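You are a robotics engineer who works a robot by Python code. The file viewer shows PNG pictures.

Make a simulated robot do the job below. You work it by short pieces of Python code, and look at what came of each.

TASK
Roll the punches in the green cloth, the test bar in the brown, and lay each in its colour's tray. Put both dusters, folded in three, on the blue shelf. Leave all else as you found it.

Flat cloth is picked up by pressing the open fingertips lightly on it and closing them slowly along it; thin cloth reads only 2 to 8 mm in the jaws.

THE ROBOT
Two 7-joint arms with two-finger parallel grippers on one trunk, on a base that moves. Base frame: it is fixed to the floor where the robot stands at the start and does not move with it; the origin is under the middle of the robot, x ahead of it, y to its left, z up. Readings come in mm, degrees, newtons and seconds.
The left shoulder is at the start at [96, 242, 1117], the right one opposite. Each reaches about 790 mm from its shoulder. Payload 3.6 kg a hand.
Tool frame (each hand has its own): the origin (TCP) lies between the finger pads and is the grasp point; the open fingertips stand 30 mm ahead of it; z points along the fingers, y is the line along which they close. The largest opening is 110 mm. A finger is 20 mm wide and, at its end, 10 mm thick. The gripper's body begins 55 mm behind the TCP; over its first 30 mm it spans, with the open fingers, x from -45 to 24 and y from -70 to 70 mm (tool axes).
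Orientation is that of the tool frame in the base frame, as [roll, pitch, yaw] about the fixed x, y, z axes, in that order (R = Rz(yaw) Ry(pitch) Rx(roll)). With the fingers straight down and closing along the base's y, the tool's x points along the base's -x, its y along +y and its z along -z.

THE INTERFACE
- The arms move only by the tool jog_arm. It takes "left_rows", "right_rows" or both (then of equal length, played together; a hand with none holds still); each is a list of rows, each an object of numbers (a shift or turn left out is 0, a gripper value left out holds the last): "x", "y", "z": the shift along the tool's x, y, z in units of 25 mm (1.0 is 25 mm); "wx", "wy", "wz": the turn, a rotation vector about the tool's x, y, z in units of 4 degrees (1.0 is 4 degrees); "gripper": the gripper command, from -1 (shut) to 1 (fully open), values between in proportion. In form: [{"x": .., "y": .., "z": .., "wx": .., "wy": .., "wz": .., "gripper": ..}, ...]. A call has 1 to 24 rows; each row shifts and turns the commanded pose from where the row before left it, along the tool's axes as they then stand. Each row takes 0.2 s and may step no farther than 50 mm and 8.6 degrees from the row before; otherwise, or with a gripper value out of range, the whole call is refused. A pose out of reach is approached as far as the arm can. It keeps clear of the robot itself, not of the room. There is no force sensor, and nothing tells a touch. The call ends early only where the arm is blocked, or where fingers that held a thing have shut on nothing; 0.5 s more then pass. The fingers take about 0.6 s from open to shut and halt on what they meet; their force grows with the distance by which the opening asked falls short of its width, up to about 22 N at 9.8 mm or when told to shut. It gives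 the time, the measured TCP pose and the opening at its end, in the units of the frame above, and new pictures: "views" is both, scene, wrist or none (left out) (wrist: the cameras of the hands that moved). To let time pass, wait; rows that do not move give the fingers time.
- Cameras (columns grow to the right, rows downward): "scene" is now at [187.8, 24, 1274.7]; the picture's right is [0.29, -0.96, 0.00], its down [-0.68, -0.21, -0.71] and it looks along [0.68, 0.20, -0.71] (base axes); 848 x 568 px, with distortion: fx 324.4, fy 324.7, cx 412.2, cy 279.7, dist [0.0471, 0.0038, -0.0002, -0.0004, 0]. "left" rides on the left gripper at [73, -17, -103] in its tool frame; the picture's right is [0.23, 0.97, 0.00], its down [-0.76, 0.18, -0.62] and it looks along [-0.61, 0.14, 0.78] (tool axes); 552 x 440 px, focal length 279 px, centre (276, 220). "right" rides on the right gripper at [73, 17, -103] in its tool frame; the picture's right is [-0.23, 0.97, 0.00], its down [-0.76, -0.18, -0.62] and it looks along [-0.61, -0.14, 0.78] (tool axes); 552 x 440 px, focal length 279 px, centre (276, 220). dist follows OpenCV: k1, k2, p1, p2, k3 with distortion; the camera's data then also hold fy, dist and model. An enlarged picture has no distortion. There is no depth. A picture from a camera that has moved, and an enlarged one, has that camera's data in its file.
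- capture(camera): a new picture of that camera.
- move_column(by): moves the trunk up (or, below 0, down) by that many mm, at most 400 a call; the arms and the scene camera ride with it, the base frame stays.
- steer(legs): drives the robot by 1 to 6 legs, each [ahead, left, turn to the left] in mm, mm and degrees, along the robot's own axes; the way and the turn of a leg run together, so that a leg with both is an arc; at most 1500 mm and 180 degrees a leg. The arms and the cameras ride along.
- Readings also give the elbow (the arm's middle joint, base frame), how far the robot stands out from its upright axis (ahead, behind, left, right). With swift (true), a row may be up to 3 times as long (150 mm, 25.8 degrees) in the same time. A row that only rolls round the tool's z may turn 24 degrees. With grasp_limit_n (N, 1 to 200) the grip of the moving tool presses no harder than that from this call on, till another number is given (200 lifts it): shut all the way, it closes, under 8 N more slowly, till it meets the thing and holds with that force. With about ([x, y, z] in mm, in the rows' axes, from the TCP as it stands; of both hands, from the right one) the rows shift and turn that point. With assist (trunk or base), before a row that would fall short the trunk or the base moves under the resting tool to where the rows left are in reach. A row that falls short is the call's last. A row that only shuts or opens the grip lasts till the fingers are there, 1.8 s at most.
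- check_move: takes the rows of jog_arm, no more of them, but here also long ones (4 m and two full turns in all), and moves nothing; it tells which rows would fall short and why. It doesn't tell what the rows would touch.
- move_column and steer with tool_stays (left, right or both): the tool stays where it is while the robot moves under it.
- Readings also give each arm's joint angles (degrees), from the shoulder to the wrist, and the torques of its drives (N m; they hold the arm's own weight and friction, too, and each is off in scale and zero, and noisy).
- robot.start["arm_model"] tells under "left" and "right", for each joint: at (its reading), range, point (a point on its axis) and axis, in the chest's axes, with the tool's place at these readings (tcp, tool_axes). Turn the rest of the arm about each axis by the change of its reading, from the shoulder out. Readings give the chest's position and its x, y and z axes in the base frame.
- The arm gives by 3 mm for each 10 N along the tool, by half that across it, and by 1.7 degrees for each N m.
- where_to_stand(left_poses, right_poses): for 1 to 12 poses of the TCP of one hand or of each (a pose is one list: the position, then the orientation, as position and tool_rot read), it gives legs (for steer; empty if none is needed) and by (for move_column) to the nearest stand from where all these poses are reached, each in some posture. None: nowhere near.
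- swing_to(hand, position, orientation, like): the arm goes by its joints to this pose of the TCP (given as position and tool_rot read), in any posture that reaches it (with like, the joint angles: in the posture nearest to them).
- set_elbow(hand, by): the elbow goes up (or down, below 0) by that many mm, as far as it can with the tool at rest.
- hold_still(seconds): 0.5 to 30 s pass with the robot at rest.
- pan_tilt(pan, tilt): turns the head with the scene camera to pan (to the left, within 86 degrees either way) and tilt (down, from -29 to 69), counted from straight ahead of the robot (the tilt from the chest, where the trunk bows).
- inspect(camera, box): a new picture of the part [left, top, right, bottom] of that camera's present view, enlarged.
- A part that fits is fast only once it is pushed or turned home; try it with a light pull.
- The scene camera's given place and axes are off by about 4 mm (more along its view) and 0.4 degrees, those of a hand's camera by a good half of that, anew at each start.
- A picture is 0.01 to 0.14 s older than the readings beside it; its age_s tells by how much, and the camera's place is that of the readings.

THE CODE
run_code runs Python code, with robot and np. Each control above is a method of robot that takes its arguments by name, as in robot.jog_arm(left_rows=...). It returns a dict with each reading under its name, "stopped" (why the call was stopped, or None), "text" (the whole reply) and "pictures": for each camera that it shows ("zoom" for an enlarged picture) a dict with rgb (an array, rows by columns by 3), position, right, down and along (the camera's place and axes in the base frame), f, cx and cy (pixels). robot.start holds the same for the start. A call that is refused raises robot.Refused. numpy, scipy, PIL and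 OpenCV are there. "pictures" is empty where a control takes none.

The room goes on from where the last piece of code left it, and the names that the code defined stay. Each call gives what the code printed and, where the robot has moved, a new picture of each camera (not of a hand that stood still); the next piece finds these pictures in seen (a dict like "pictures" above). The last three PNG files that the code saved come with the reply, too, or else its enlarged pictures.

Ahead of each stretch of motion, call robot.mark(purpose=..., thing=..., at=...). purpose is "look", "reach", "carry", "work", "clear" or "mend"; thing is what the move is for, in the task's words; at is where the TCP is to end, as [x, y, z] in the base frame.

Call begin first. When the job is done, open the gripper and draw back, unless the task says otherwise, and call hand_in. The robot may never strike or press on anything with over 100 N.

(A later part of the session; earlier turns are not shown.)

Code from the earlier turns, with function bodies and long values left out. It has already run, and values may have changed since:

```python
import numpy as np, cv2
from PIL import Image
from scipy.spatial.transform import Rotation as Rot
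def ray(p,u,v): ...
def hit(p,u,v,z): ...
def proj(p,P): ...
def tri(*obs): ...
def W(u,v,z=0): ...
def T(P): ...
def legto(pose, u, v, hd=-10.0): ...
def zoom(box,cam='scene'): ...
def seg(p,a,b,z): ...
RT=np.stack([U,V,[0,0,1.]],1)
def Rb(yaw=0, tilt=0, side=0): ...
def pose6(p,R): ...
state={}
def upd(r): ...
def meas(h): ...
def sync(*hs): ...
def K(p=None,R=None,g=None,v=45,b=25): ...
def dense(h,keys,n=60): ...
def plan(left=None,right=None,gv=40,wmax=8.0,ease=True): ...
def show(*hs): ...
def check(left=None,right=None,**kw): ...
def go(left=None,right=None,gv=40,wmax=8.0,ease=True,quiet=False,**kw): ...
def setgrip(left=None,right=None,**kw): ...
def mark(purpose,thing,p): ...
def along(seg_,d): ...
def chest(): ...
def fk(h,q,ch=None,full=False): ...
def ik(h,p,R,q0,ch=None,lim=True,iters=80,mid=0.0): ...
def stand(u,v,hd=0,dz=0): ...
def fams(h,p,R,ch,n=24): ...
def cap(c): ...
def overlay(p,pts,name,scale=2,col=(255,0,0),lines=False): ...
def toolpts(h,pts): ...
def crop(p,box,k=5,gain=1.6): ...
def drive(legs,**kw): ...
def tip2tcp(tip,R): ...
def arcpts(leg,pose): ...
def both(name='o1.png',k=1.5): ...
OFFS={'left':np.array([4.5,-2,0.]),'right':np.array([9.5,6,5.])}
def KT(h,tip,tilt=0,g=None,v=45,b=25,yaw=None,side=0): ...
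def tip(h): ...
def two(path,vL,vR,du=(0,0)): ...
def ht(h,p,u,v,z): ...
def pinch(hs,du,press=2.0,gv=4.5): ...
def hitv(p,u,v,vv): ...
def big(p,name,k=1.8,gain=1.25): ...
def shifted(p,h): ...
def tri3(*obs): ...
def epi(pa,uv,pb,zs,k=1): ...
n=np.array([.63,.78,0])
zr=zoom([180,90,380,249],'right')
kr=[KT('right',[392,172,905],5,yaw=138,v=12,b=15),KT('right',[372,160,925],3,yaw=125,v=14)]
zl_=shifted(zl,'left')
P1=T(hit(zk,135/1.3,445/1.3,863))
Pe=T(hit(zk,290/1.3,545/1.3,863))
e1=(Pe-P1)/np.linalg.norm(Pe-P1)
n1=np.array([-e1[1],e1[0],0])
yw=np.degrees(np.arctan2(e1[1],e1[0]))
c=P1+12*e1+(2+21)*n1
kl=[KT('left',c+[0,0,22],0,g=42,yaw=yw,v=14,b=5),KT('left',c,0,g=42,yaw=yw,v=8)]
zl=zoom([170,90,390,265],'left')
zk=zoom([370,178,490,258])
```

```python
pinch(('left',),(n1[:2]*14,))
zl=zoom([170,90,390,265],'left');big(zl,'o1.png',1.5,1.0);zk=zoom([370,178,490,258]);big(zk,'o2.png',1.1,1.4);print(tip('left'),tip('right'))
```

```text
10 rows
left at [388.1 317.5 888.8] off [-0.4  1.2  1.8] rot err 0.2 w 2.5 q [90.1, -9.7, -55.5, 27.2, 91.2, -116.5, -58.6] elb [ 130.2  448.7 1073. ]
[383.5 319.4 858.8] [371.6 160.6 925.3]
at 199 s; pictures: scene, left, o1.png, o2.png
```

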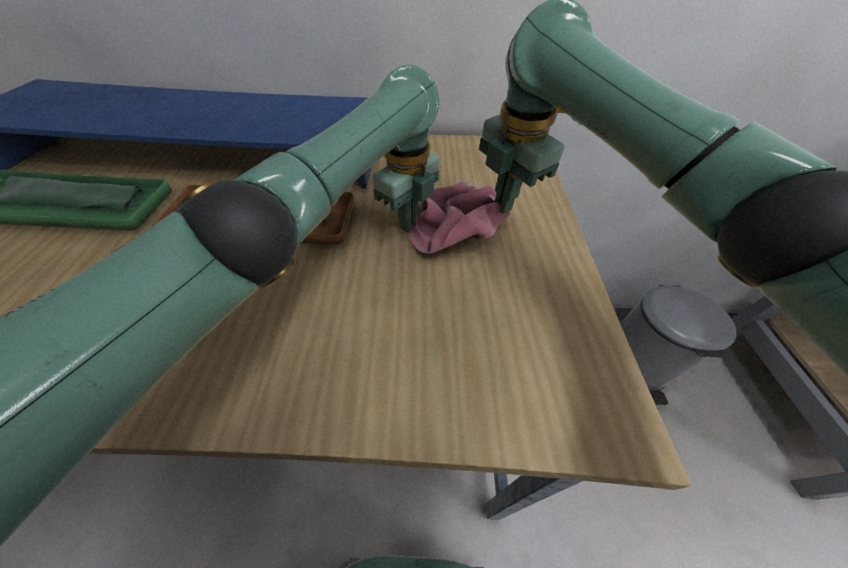

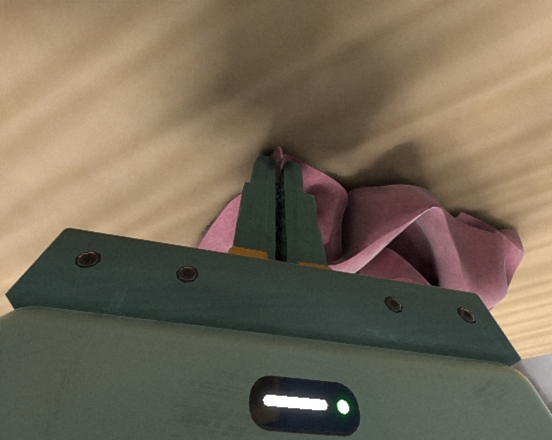

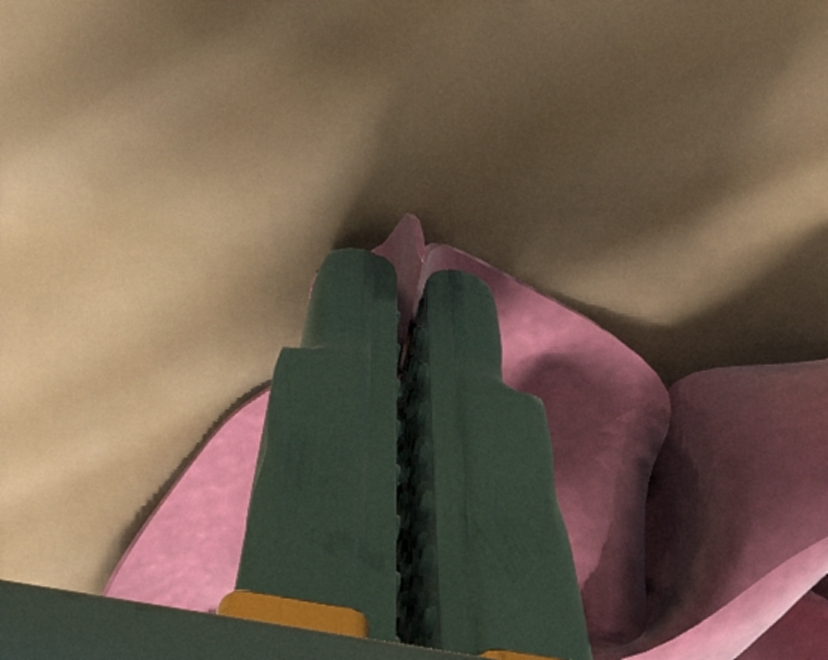

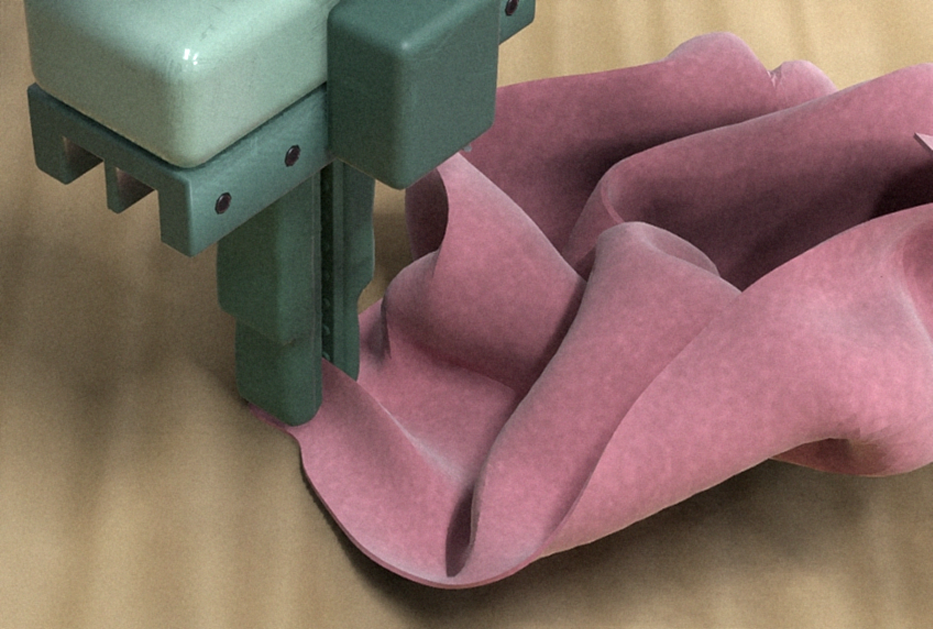

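```python
mark('work','the pink duster',[290,385,1150])
kl=[KT('left',[372,330,925],5,yaw=-118,v=22,b=30),KT('left',[345,358,1010],22,yaw=-100,v=30,b=40),KT('left',[315,385,1130],45,yaw=-90,v=32)]
kr=[KT('right',[368,152,945],8,yaw=117,v=22,b=30),KT('right',[345,160,1010],22,yaw=100,v=30,b=40),KT('right',[315,178,1130],45,yaw=90,v=32)]
check(kl,kr);go(kl,kr)
upd(robot.pan_tilt(pan=0,tilt=32));0
```

```text
12 rows: every row is in reach
12 rows
left at [ 298.8  384.5 1150.8] off [ 0.5  1.5 -0.4] rot err 0.2 w 2.6 q [104.2, 24.7, -60.0, 108.3, 107.3, -138.0, 29.8] elb [ 122.9  633.3 1142.9]
right at [ 303.   184.9 1156. ] off [-0.3  0.9 -0.2] rot err 0.3 w 3.8 q [113.3, 27.6, -70.4, 106.7, 105.8, -124.7, 25.2] elb [ 113.5  -78.1 1183.9]
at 203 s; pictures: scene, right, left
```

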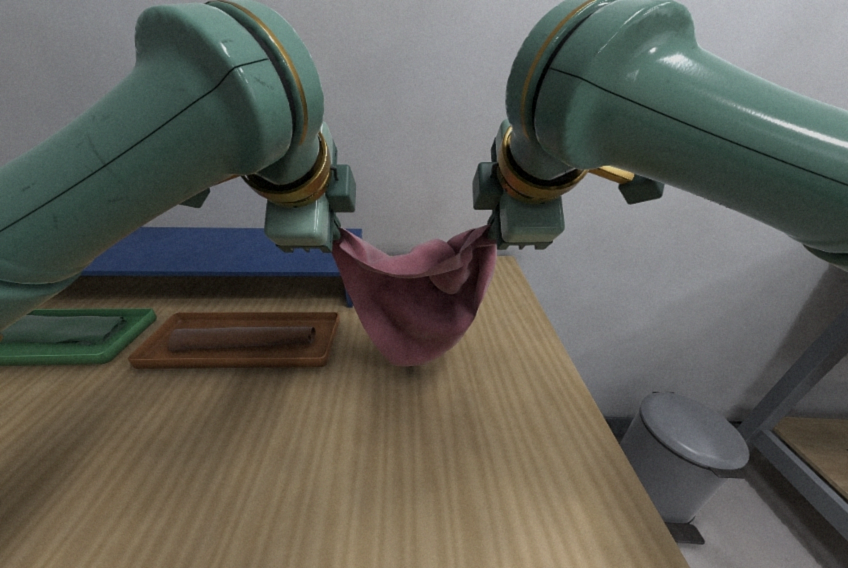

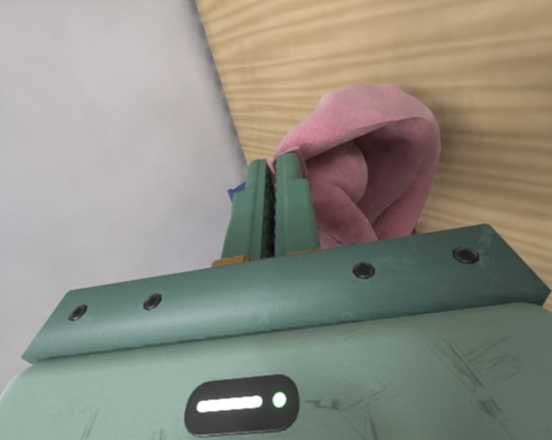

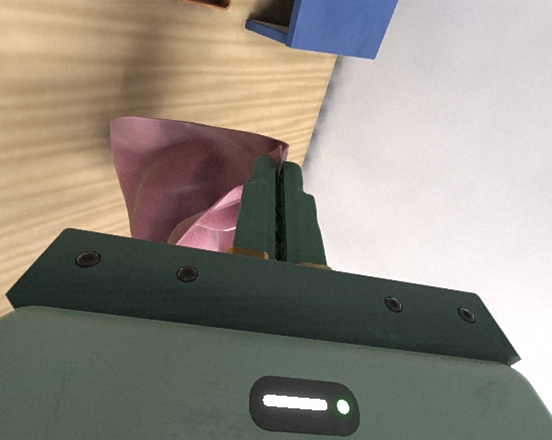

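```python
zk=zoom([305,205,555,375]);big(zk,'o1.png',1.6,2.0)
zr=zoom([230,60,460,255],'right');big(zr,'o2.png',1.7,1.2)
zl=zoom([90,90,320,273],'left');big(zl,'o3.png',1.7,1.2)
```

```text
at 203 s; pictures: o1.png, o2.png, o3.png
```

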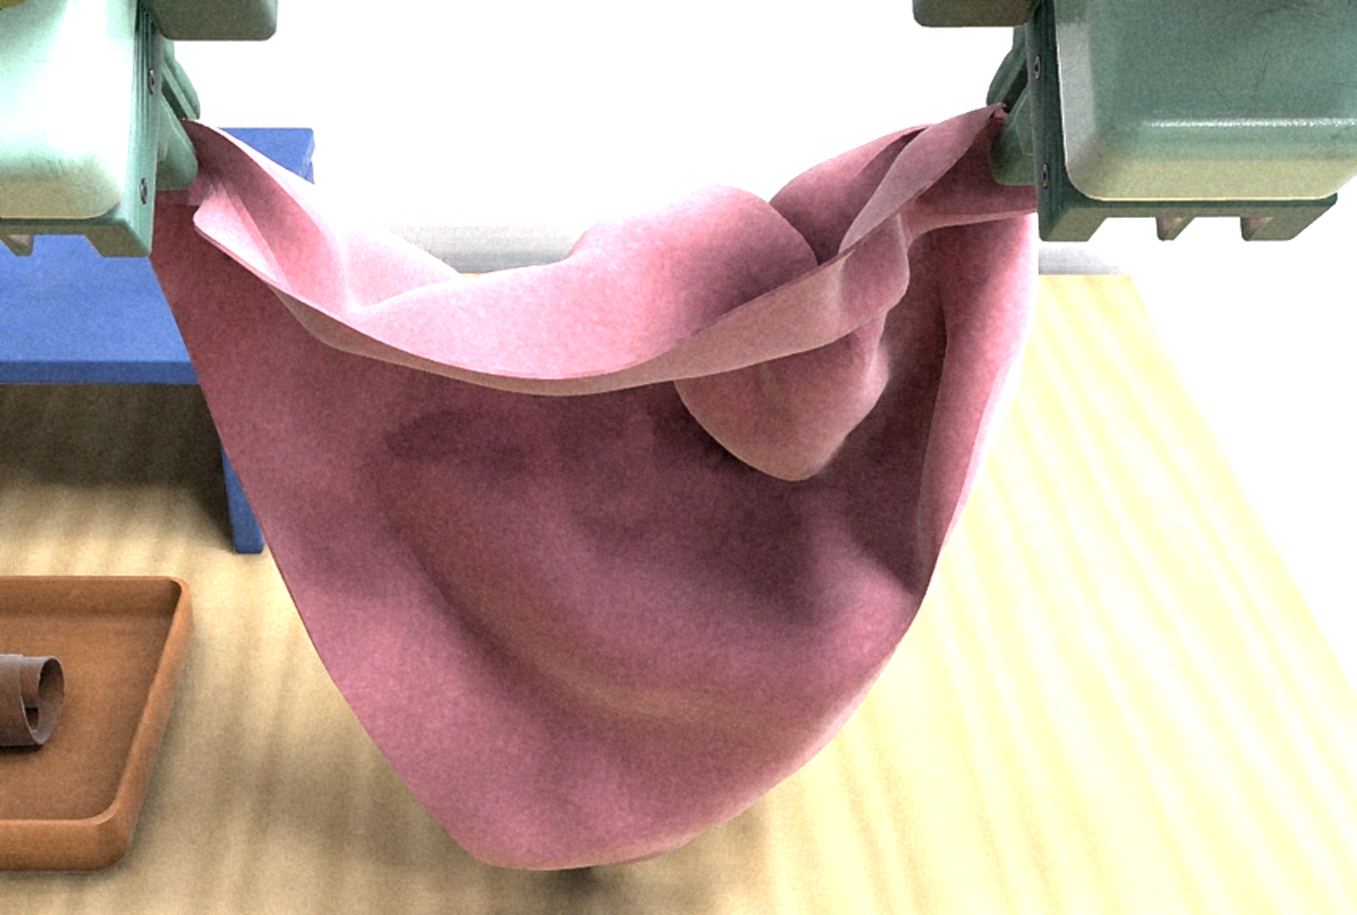

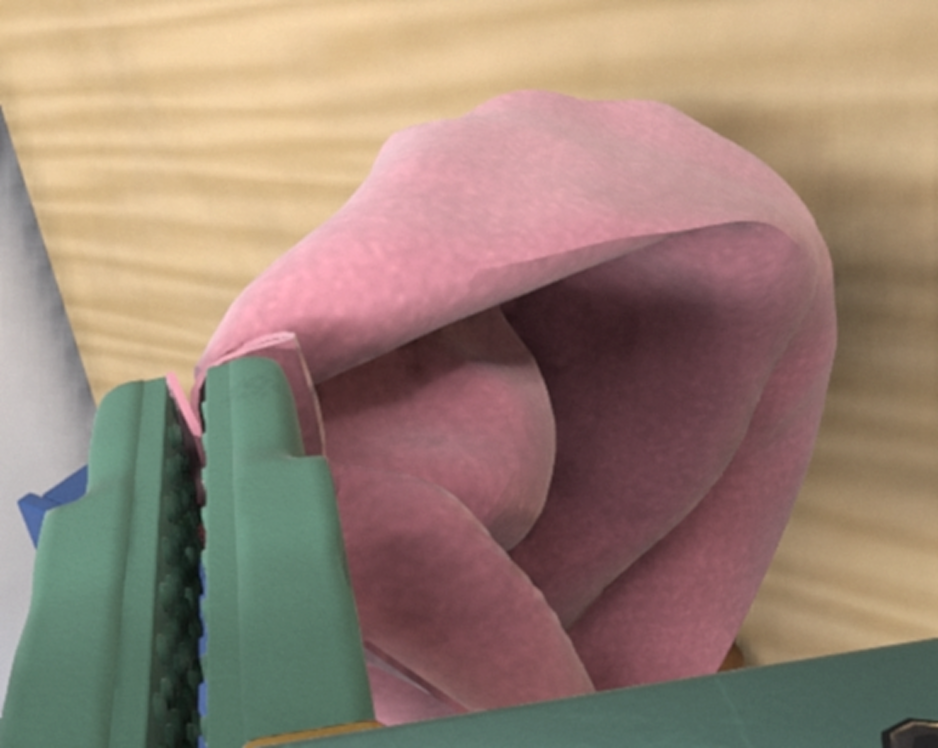

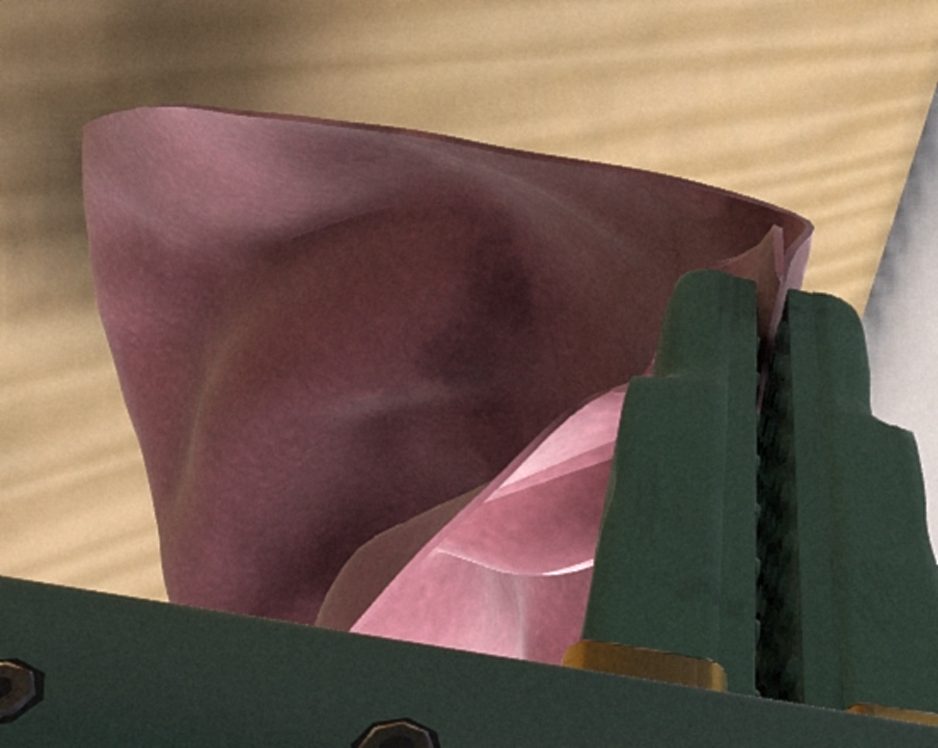

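```python
zl_=shifted(zl,'left');zr_=shifted(zr,'right')
print(tip('left'),tip('right'))
print(tri3((zk,480/1.6,858/1.6),(zl_,85/1.7,125/1.7)),tri3((zk,445/1.6,822/1.6),(zl_,150/1.7,107/1.7)))
print(tri3((zk,803/1.6,480/1.6),(zr_,510/1.7,548/1.7)),tri3((zk,915/1.6,595/1.6),(zr_,765/1.7,222/1.7)))
z2=zoom([440,215,520,269]);big(z2,'o1.png',1.4,2.0)
z3=zoom([375,335,455,389]);big(z3,'o2.png',1.2,2.0)
z4=zoom([245,130,335,202],'right');big(z4,'o3.png',1.6,1.3)
```

```text
[ 315.4  386.4 1129.5] [ 314.6  178.9 1129.7]
(array([317.3, 315.8, 889.2]), array([0.8, 0.8])) (array([329.2, 325.1, 895.9]), array([4., 4.]))
(array([ 303.1,  234.7, 1055.4]), array([13.6, 13.6])) (array([ 291.5,  196.8, 1009.9]), array([2.5, 2.5]))
at 203 s; pictures: o1.png, o2.png, o3.png
```

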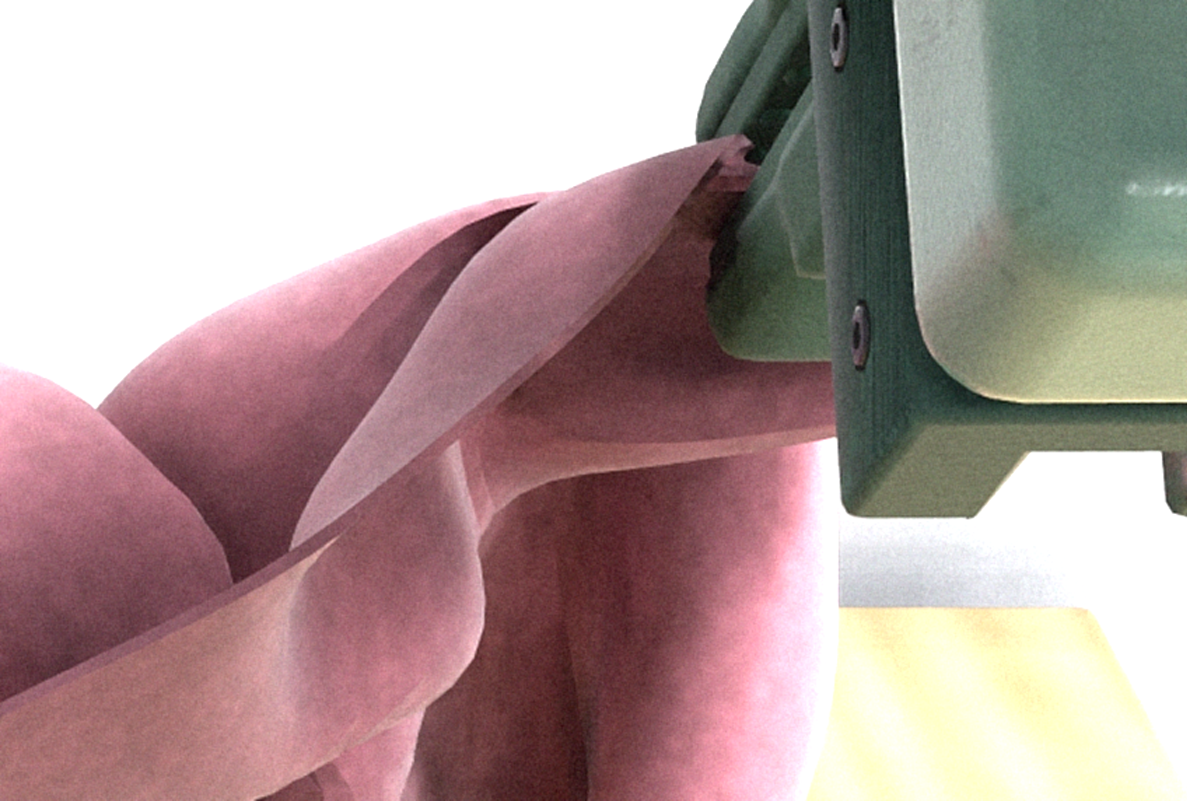

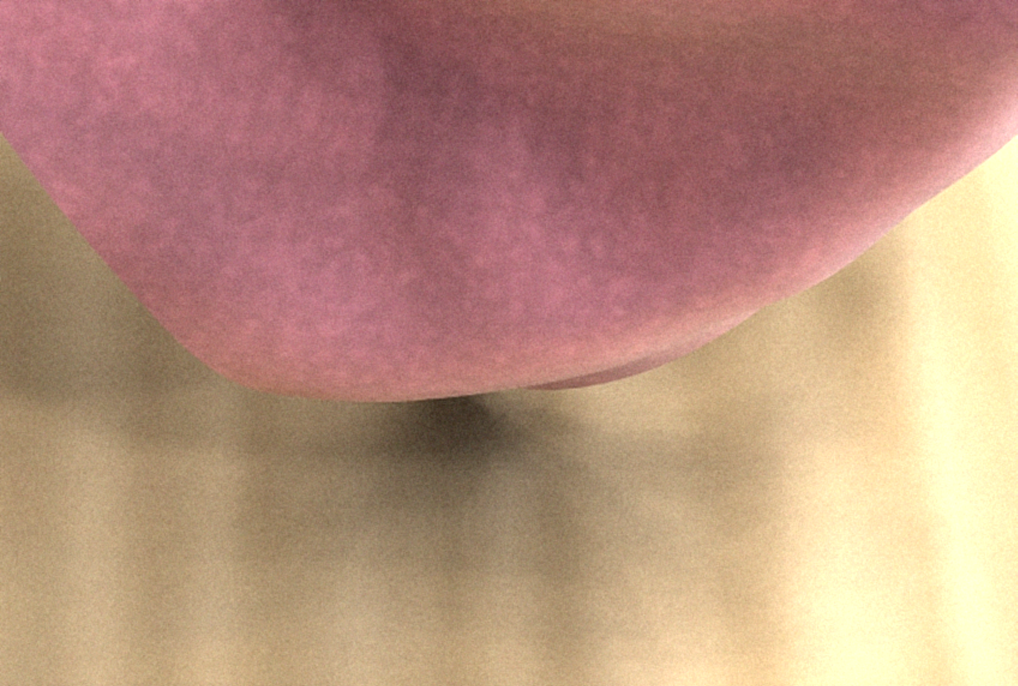

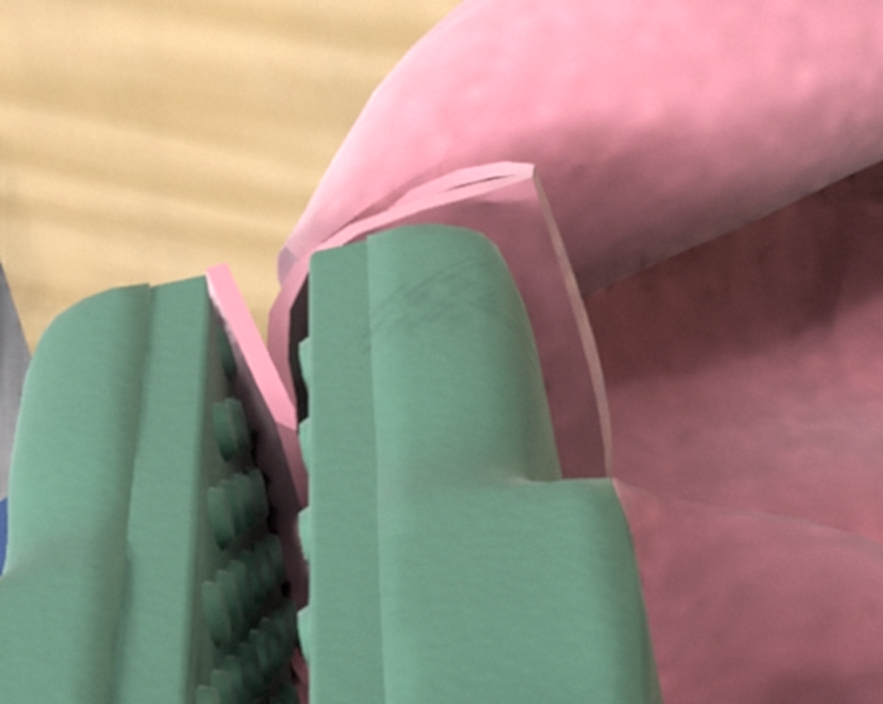

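```python
mark('work','the pink duster',[290,400,1330])
go([KT('left',[315,402,1160],50,yaw=-90,v=14)],[KT('right',[315,162,1160],50,yaw=90,v=14)])
r=upd(robot.move_column(by=150));sync();print(r['stopped'],state['chest position'],state['chest axes'],state['trunk travel left (down, up)'],state['stands out'])
show('left','right');print(tip('left'),tip('right'),chest()[0])
S=cap('scene');print(T(S['position']),state['head pan, tilt'])
```

```text
4 rows
left at [ 297.   401.3 1178.6] off [ 0.5  1.3 -0.7] rot err 0.3 w 2.6 q [105.6, 27.2, -57.9, 110.7, 105.5, -137.8, 27.9] elb [ 116.6  646.4 1150.8]
right at [ 301.6  168.9 1184.2] off [ 0.   0.9 -0.1] rot err 0.3 w 3.8 q [115.0, 30.2, -69.0, 109.2, 103.5, -124.9, 24.4] elb [ 105.5  -91.8 1191.8]
None [234.7, 322.3, 1271.7] [[0.9819, -0.17, -0.0832], [0.1706, 0.9853, 0.0], [0.082, -0.0142, 0.9965]] [-386.0, 377.0] [600.0, 290.0, 440.0, 440.0]
left at [ 298.3  401.4 1327.2] off [0. 0. 0.] rot err 0.0 w 2.6 q [109.2, 29.7, -74.9, 100.8, 96.3, -112.2, 13.1] elb [  57.   655.  1348.9]
right at [ 301.6  169.  1333.2] off [0. 0. 0.] rot err 0.0 w 3.8 q [112.1, 29.4, -77.9, 99.6, 96.5, -109.2, 12.3] elb [  57.  -87. 1362.]
[ 316.7  403.5 1307.8] [ 315.2  163.  1309. ] [-233.9  282.2 1271.7]
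[-124.5  282.7 1448.1] [0.0, 32.1]
at 207 s; pictures: scene, right, left
```

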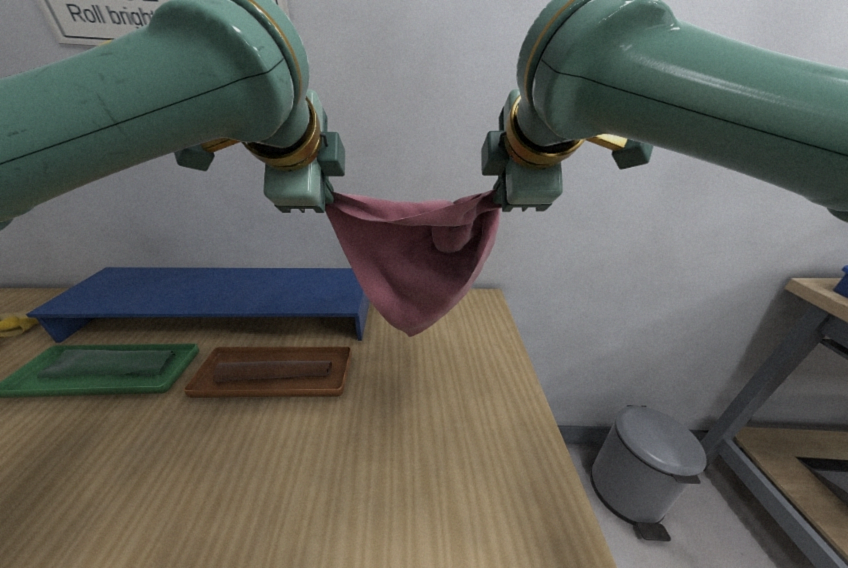

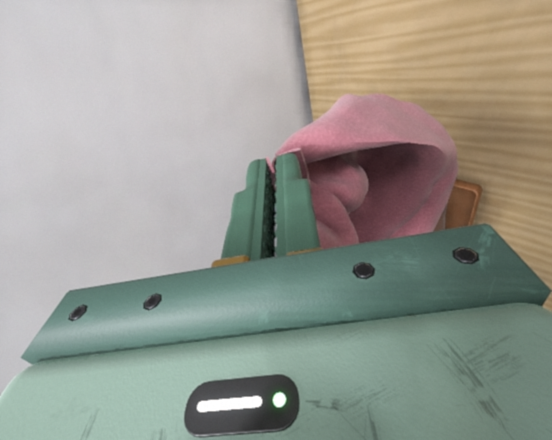

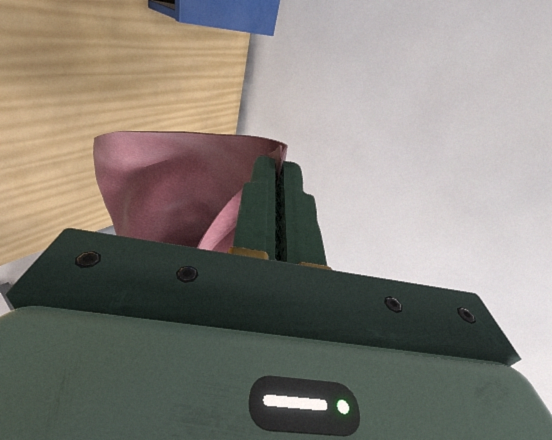

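```python
zk=zoom([300,178,545,345]);big(zk,'o1.png',1.6,2.0)
zr=zoom([240,70,480,262],'right');big(zr,'o2.png',1.7,1.2)
zl=zoom([80,100,310,283],'left');big(zl,'o3.png',1.7,1.2)
```

```text
at 208 s; pictures: o1.png, o2.png, o3.png
```

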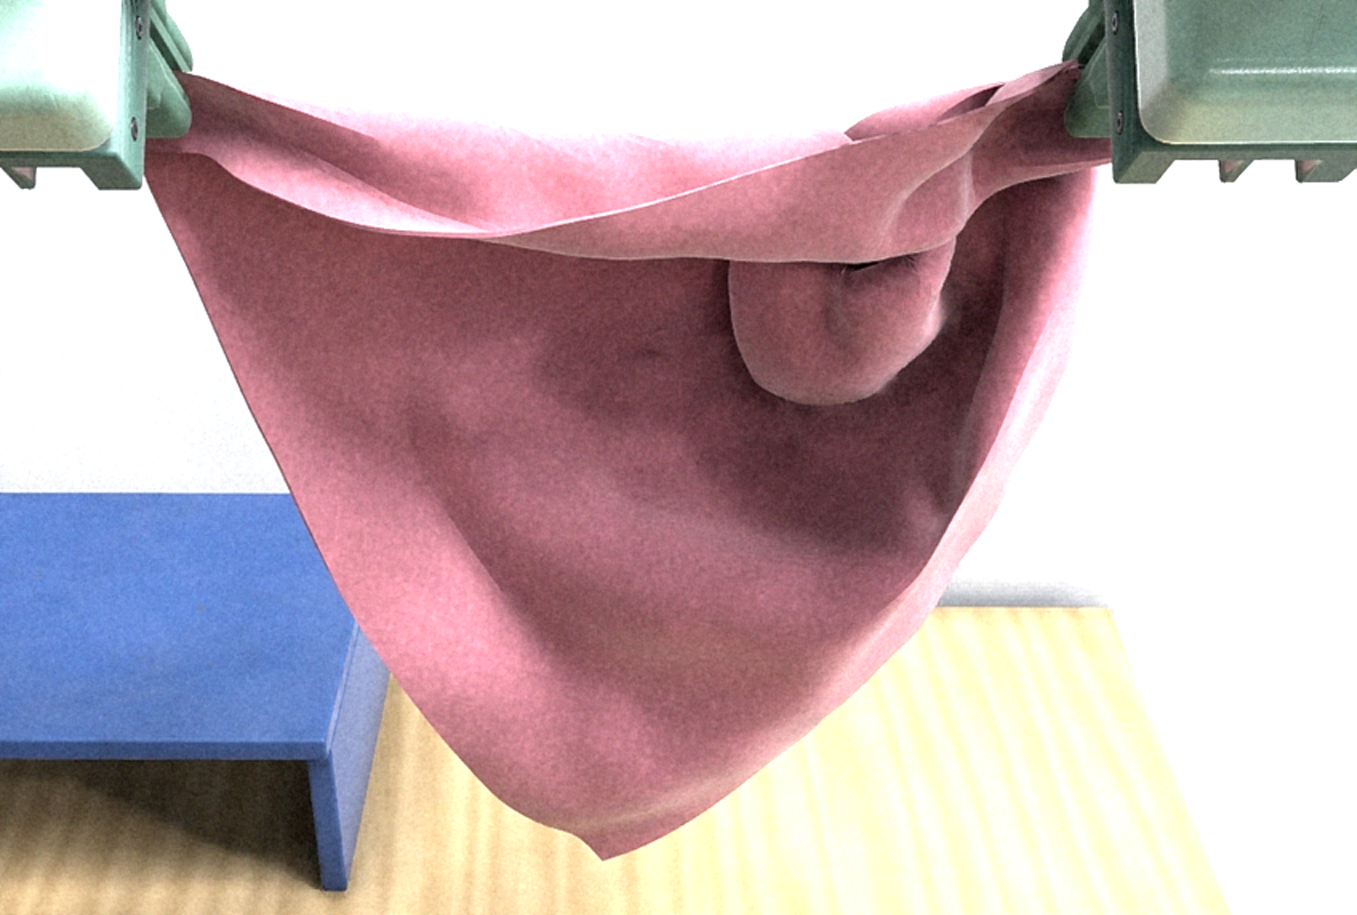

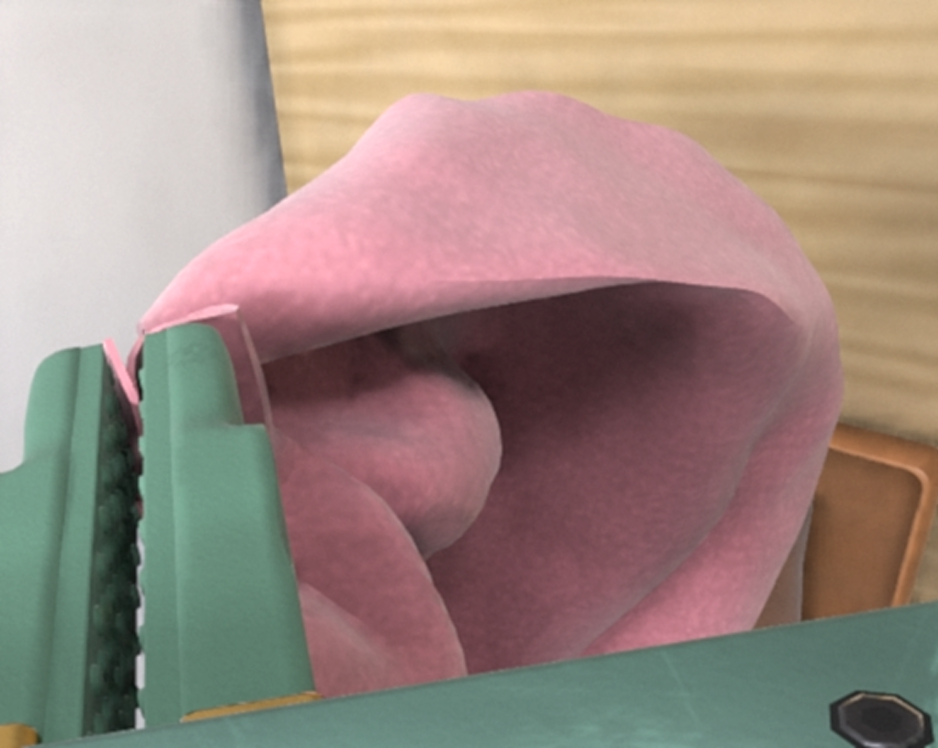

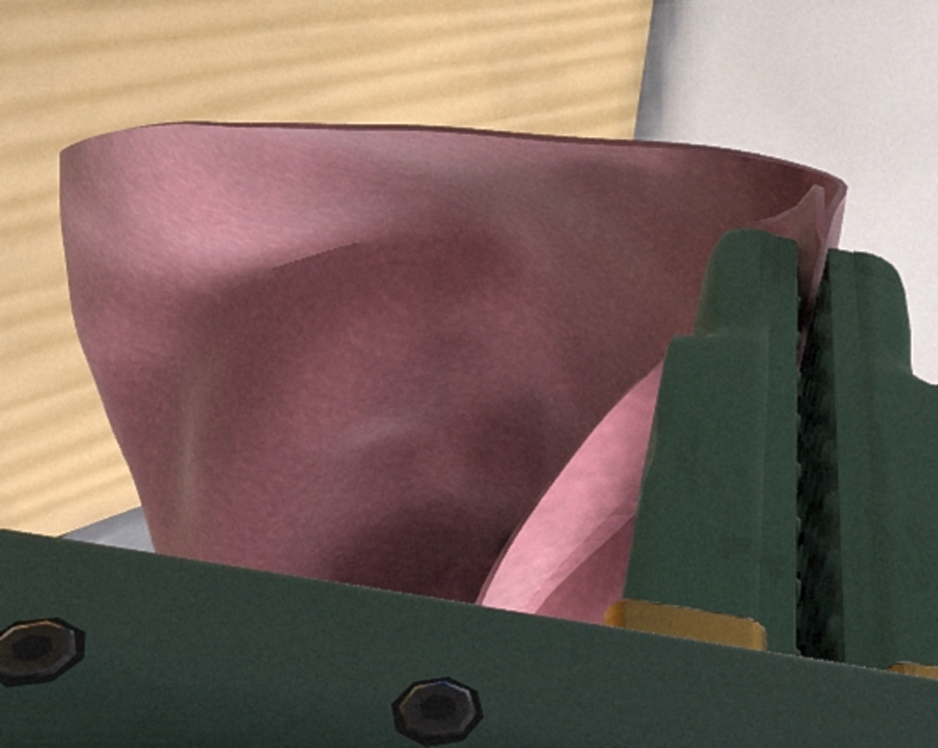

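```python
def hitu(p,u,v,uu):
    o,d=ray(p,u,v);o=T(o);d=RT.T@d;return o+d*(uu-o[0])/d[0]
print([hitu(zk,u/1.6,v/1.6,320) for u,v in((148,178),(290,490),(385,660),(500,795),(605,858))])
mark('mend','the pink duster',[260,170,1250])
kl=[KT('left',[315,385,1318],45,yaw=-90,v=14),KT('left',[300,320,1330],35,yaw=-90,v=22)]
kr=[KT('right',[312,185,1295],48,g=0,yaw=90,v=14),KT('right',[300,175,1190],35,g=0,yaw=90,side=15,v=30)]
check(kl,kr);go(kl,kr)
kr=[KT('right',[298,172,1190],35,g=45,yaw=90,side=15,b=0),KT('right',[275,135,1190],25,yaw=90,side=25,v=25)]
go(right=kr,gv=25)
upd(robot.hold_still(seconds=1.5))
zk=zoom([270,130,570,420]);big(zk,'o1.png',1.5,2.0)
```

```text
[array([ 320. ,  408. , 1284.1]), array([ 320. ,  380.3, 1190.4]), array([ 320. ,  357.1, 1130.3]), array([ 320. ,  323.9, 1077.1]), array([ 320. ,  290.2, 1050.4])]
7 rows: every row is in reach
7 rows
left at [ 284.8  318.  1355.7] off [-2.5  0.   1.1] rot err 0.5 w 2.5 q [117.8, 12.2, -77.1, 78.3, 117.0, -119.9, 14.6] elb [  67.1  562.4 1399.2]
right at [ 291.3  174.4 1220. ] off [-1.  -0.3  1.3] rot err 0.2 w 3.7 q [97.9, 35.1, -75.7, 103.0, 97.2, -95.4, 11.7] elb [  56.6 -114.8 1293. ]
5 rows
right at [ 270.9  129.2 1221.1] off [-1.  -0.3  1.5] rot err 0.5 w 45.4 q [94.5, 45.1, -69.9, 103.1, 111.7, -90.9, 1.5] elb [  26.3 -159.6 1280. ]
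at 213 s; pictures: scene, right, left, o1.png
```

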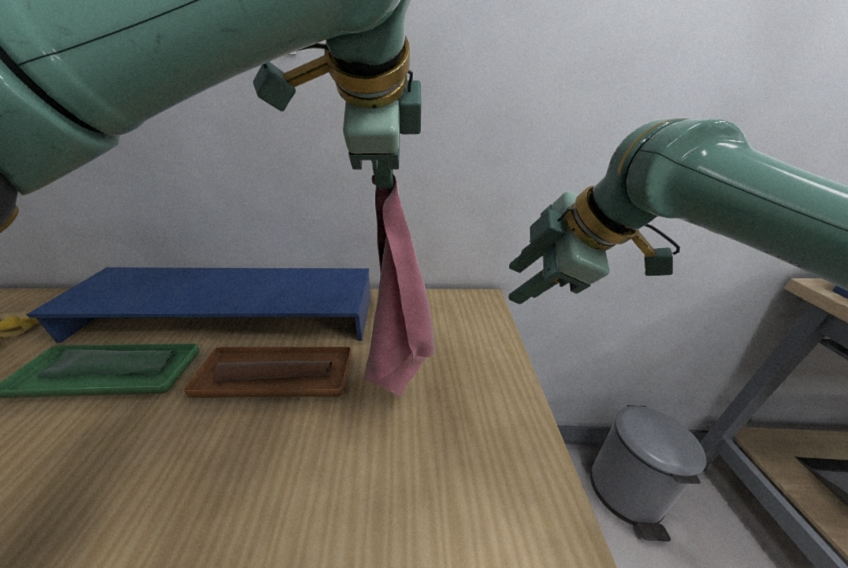

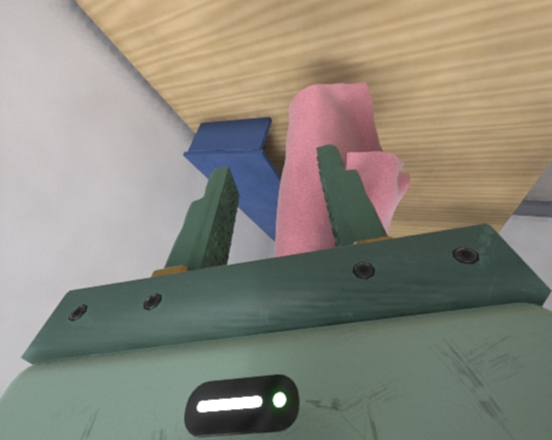

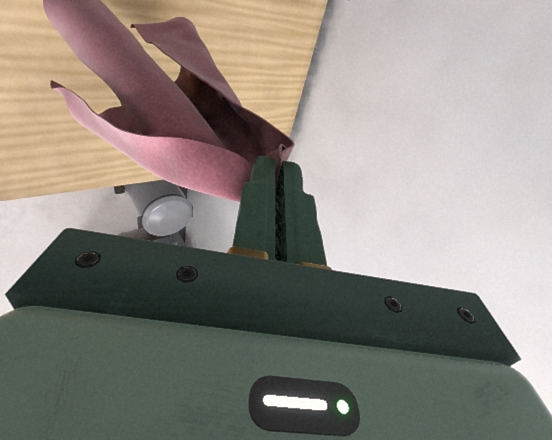

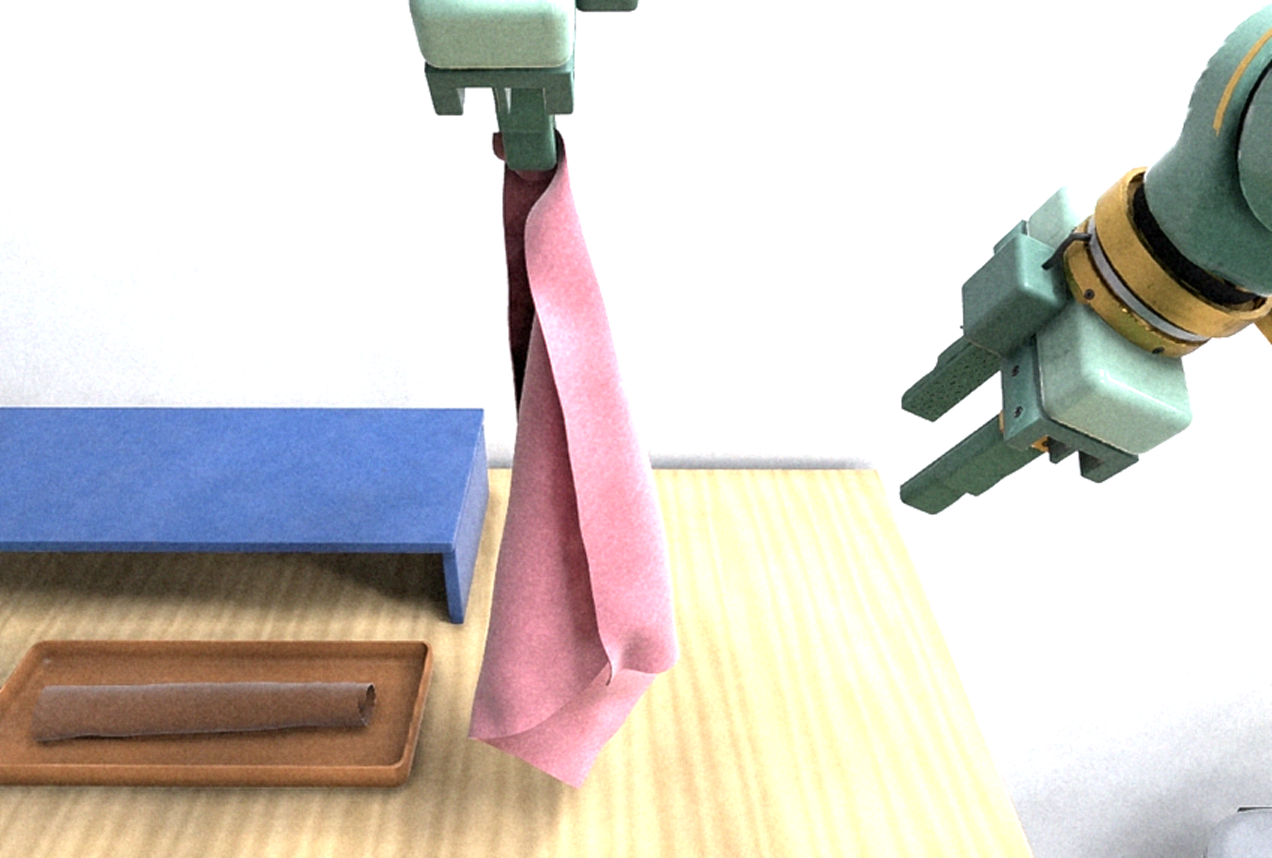

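```python
zl=zoom([20,0,220,159],'left');big(zl,'o1.png',2,1.2)
zr=zoom([270,70,450,214],'right');big(zr,'o2.png',2,1.1)
z2=zoom([355,320,455,400]);big(z2,'o3.png',1.4,1.7);print(z2['rgb'].shape)
Lh=shifted(cap('left'),'left');Rh_=shifted(cap('right'),'right')
print(tip('left'))
print('P2',tri3((zk,610/1.5,682/1.5),(Lh,51,82),(Rh_,410,176)))
print('P3',tri3((zk,580/1.5,787/1.5),(Rh_,367,83)))
```

```text
(572, 848, 3)
[ 297.9  319.9 1331.2]
P2 (array([ 217.4,  284.7, 1092.4]), array([0.6, 1. , 0.9]))
P3 (array([287.8, 306.2, 926.3]), array([1.6, 1.6]))
at 217 s; pictures: o1.png, o2.png, o3.png
```

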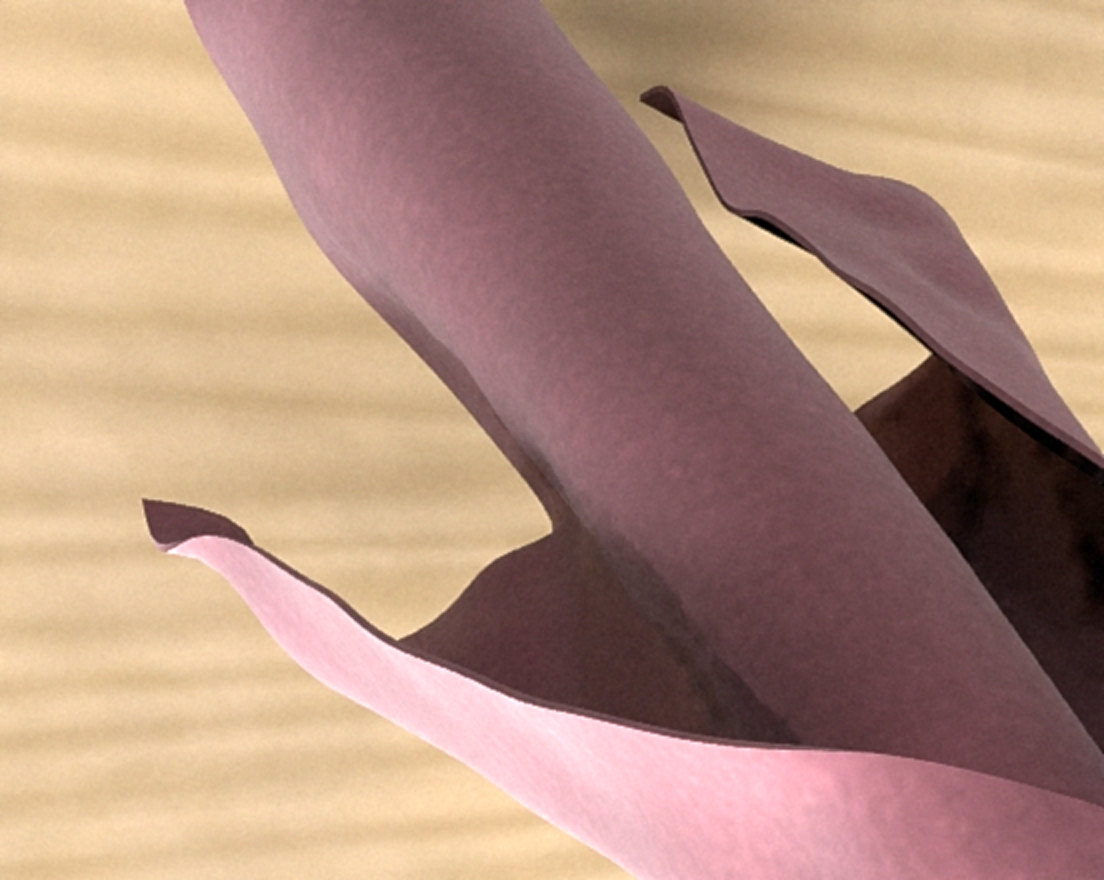

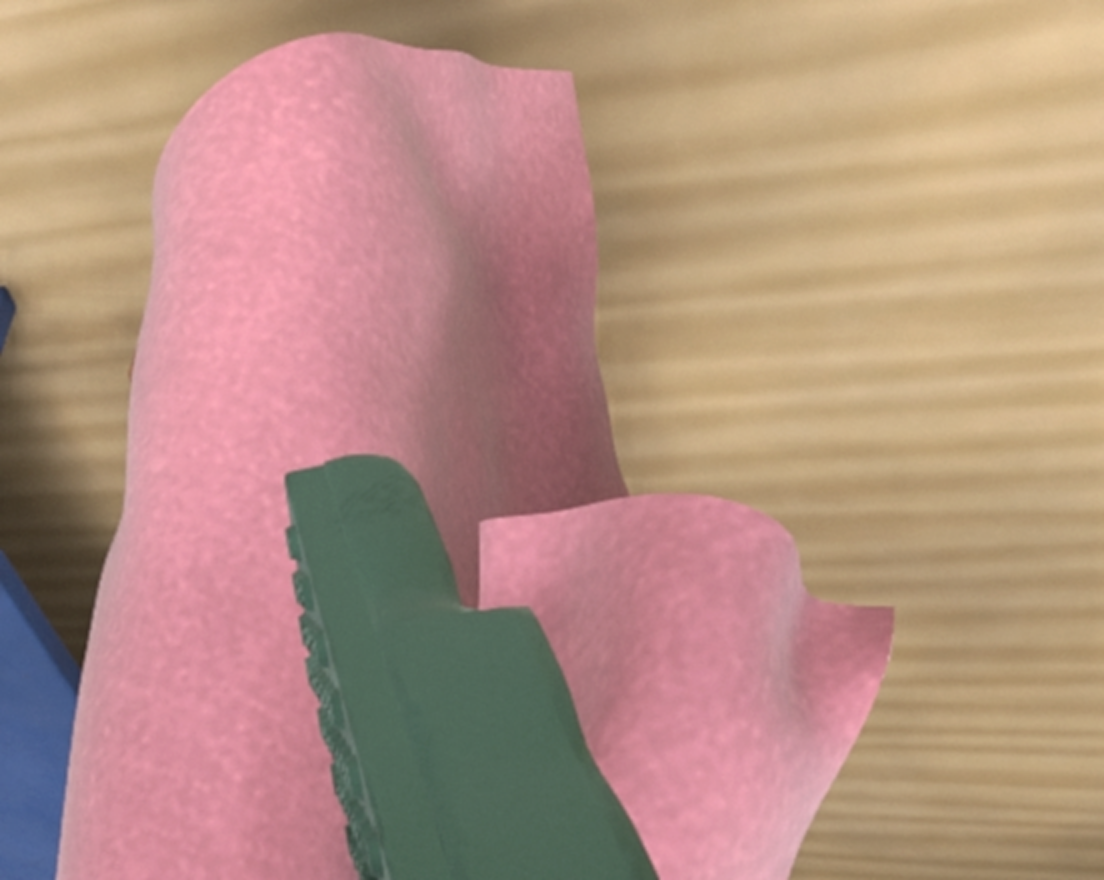

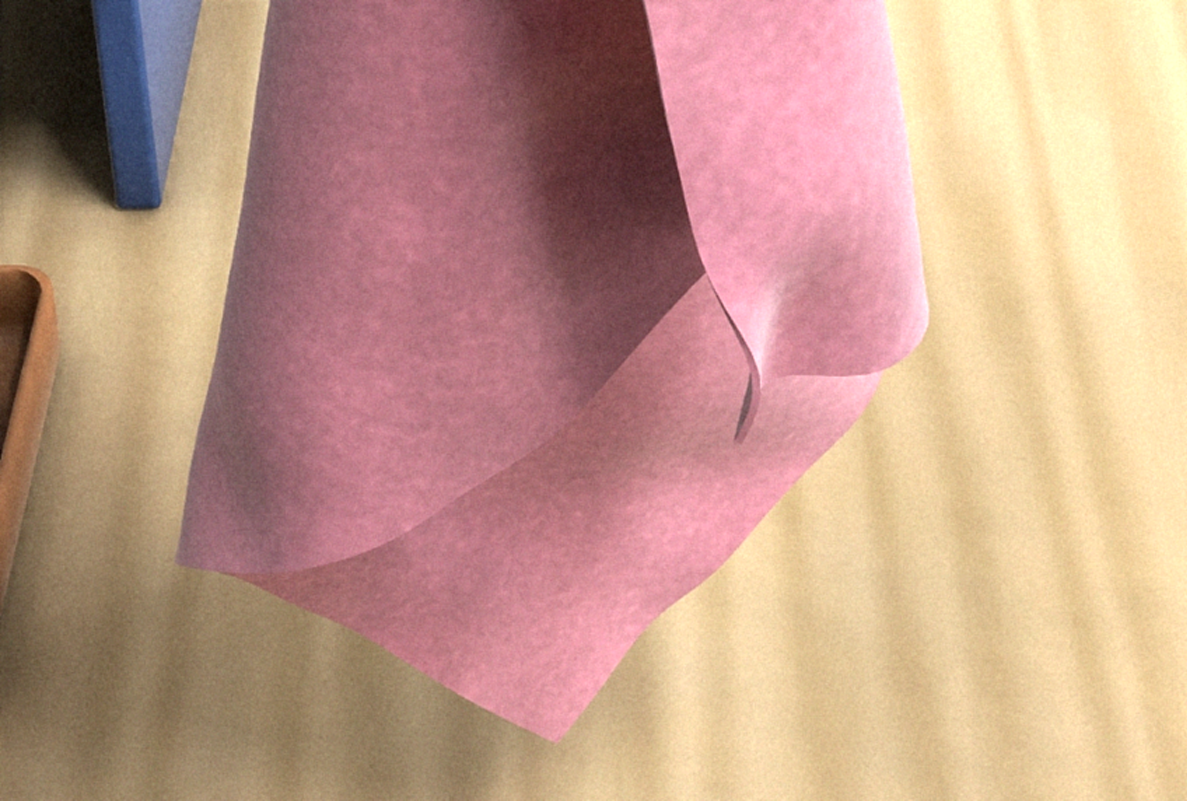

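```python
Sh=cap('scene');Lh=shifted(cap('left'),'left');Rh_=shifted(cap('right'),'right')
P2=np.array([217.4,284.7,1092.4])
def patch(p,P,r=28,k=8,gain=1.3):
    c=proj(p,W(*P))[0];x0,y0=int(round(c[0]))-r,int(round(c[1]))-r
    im=cv2.copyMakeBorder(p['rgb'],80,80,80,80,cv2.BORDER_CONSTANT)[y0+80:y0+80+2*r,x0+80:x0+80+2*r]
    im=cv2.resize(np.clip(im*gain,0,255).astype(np.uint8),None,fx=k,fy=k,interpolation=cv2.INTER_CUBIC)
    cv2.drawMarker(im,(int((c[0]-x0+.5)*k),int((c[1]-y0+.5)*k)),(0,255,255),cv2.MARKER_CROSS,14,1);return im
Image.fromarray(np.hstack([patch(Sh,P2,gain=1.8),patch(Lh,P2),patch(Rh_,P2,gain=1)])).save('o1.png')
def Raz(az,el,roll=0):
    # fingers point to azimuth az (from +u toward +v), el degrees below level; camera below
    return Rot.from_euler('z',az,degrees=True).as_matrix()@Rb(roll,90-el)
def KR(h,tp,R,g=None,v=45,b=25): return K(tip2tcp(np.array(tp,float)+OFFS[h],R),R,g,v,b)
for az in (10,25,40):
    R=Raz(az,20);gp=P2+20*R[:,2]-11*R[:,0]
    print(az,ik('right',tip2tcp(gp-55*R[:,2],R),R,state['right_joint angles']))
    check(right=[KR('right',gp-70*R[:,2]+[0,-40,10],R,36,b=30),KR('right',gp-50*R[:,2],R,v=20),KR('right',gp,R,v=12)])
print(state['clock'])
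```

```text
10 (array([  59.8,   17.6,  -79.3,  132.4,   37.1, -129.6,  119. ]), np.float64(1.4092556166108419e-05), np.float64(2.8437207297981453e-06), array([  39.8,  -25.8, 1099.6]))
18 rows: every row is in reach
25 (array([ 57.8,  30.2, -74.1, 137.3,  29.2, -98.4,  95.9]), np.float64(4.2572489850062096e-05), np.float64(7.3668779102096706e-06), array([  17.3,  -91.7, 1106.1]))
17 rows: every row is in reach
40 (array([ 53.8,  40.5, -65.4, 136. ,  32.6, -68.4,  71.1]), np.float64(2.4567038987525523e-05), np.float64(5.811021615400942e-06), array([ -13.7, -141.4, 1112.6]))
16 rows: every row is in reach
212.9
at 220 s; pictures: scene, o1.png
```

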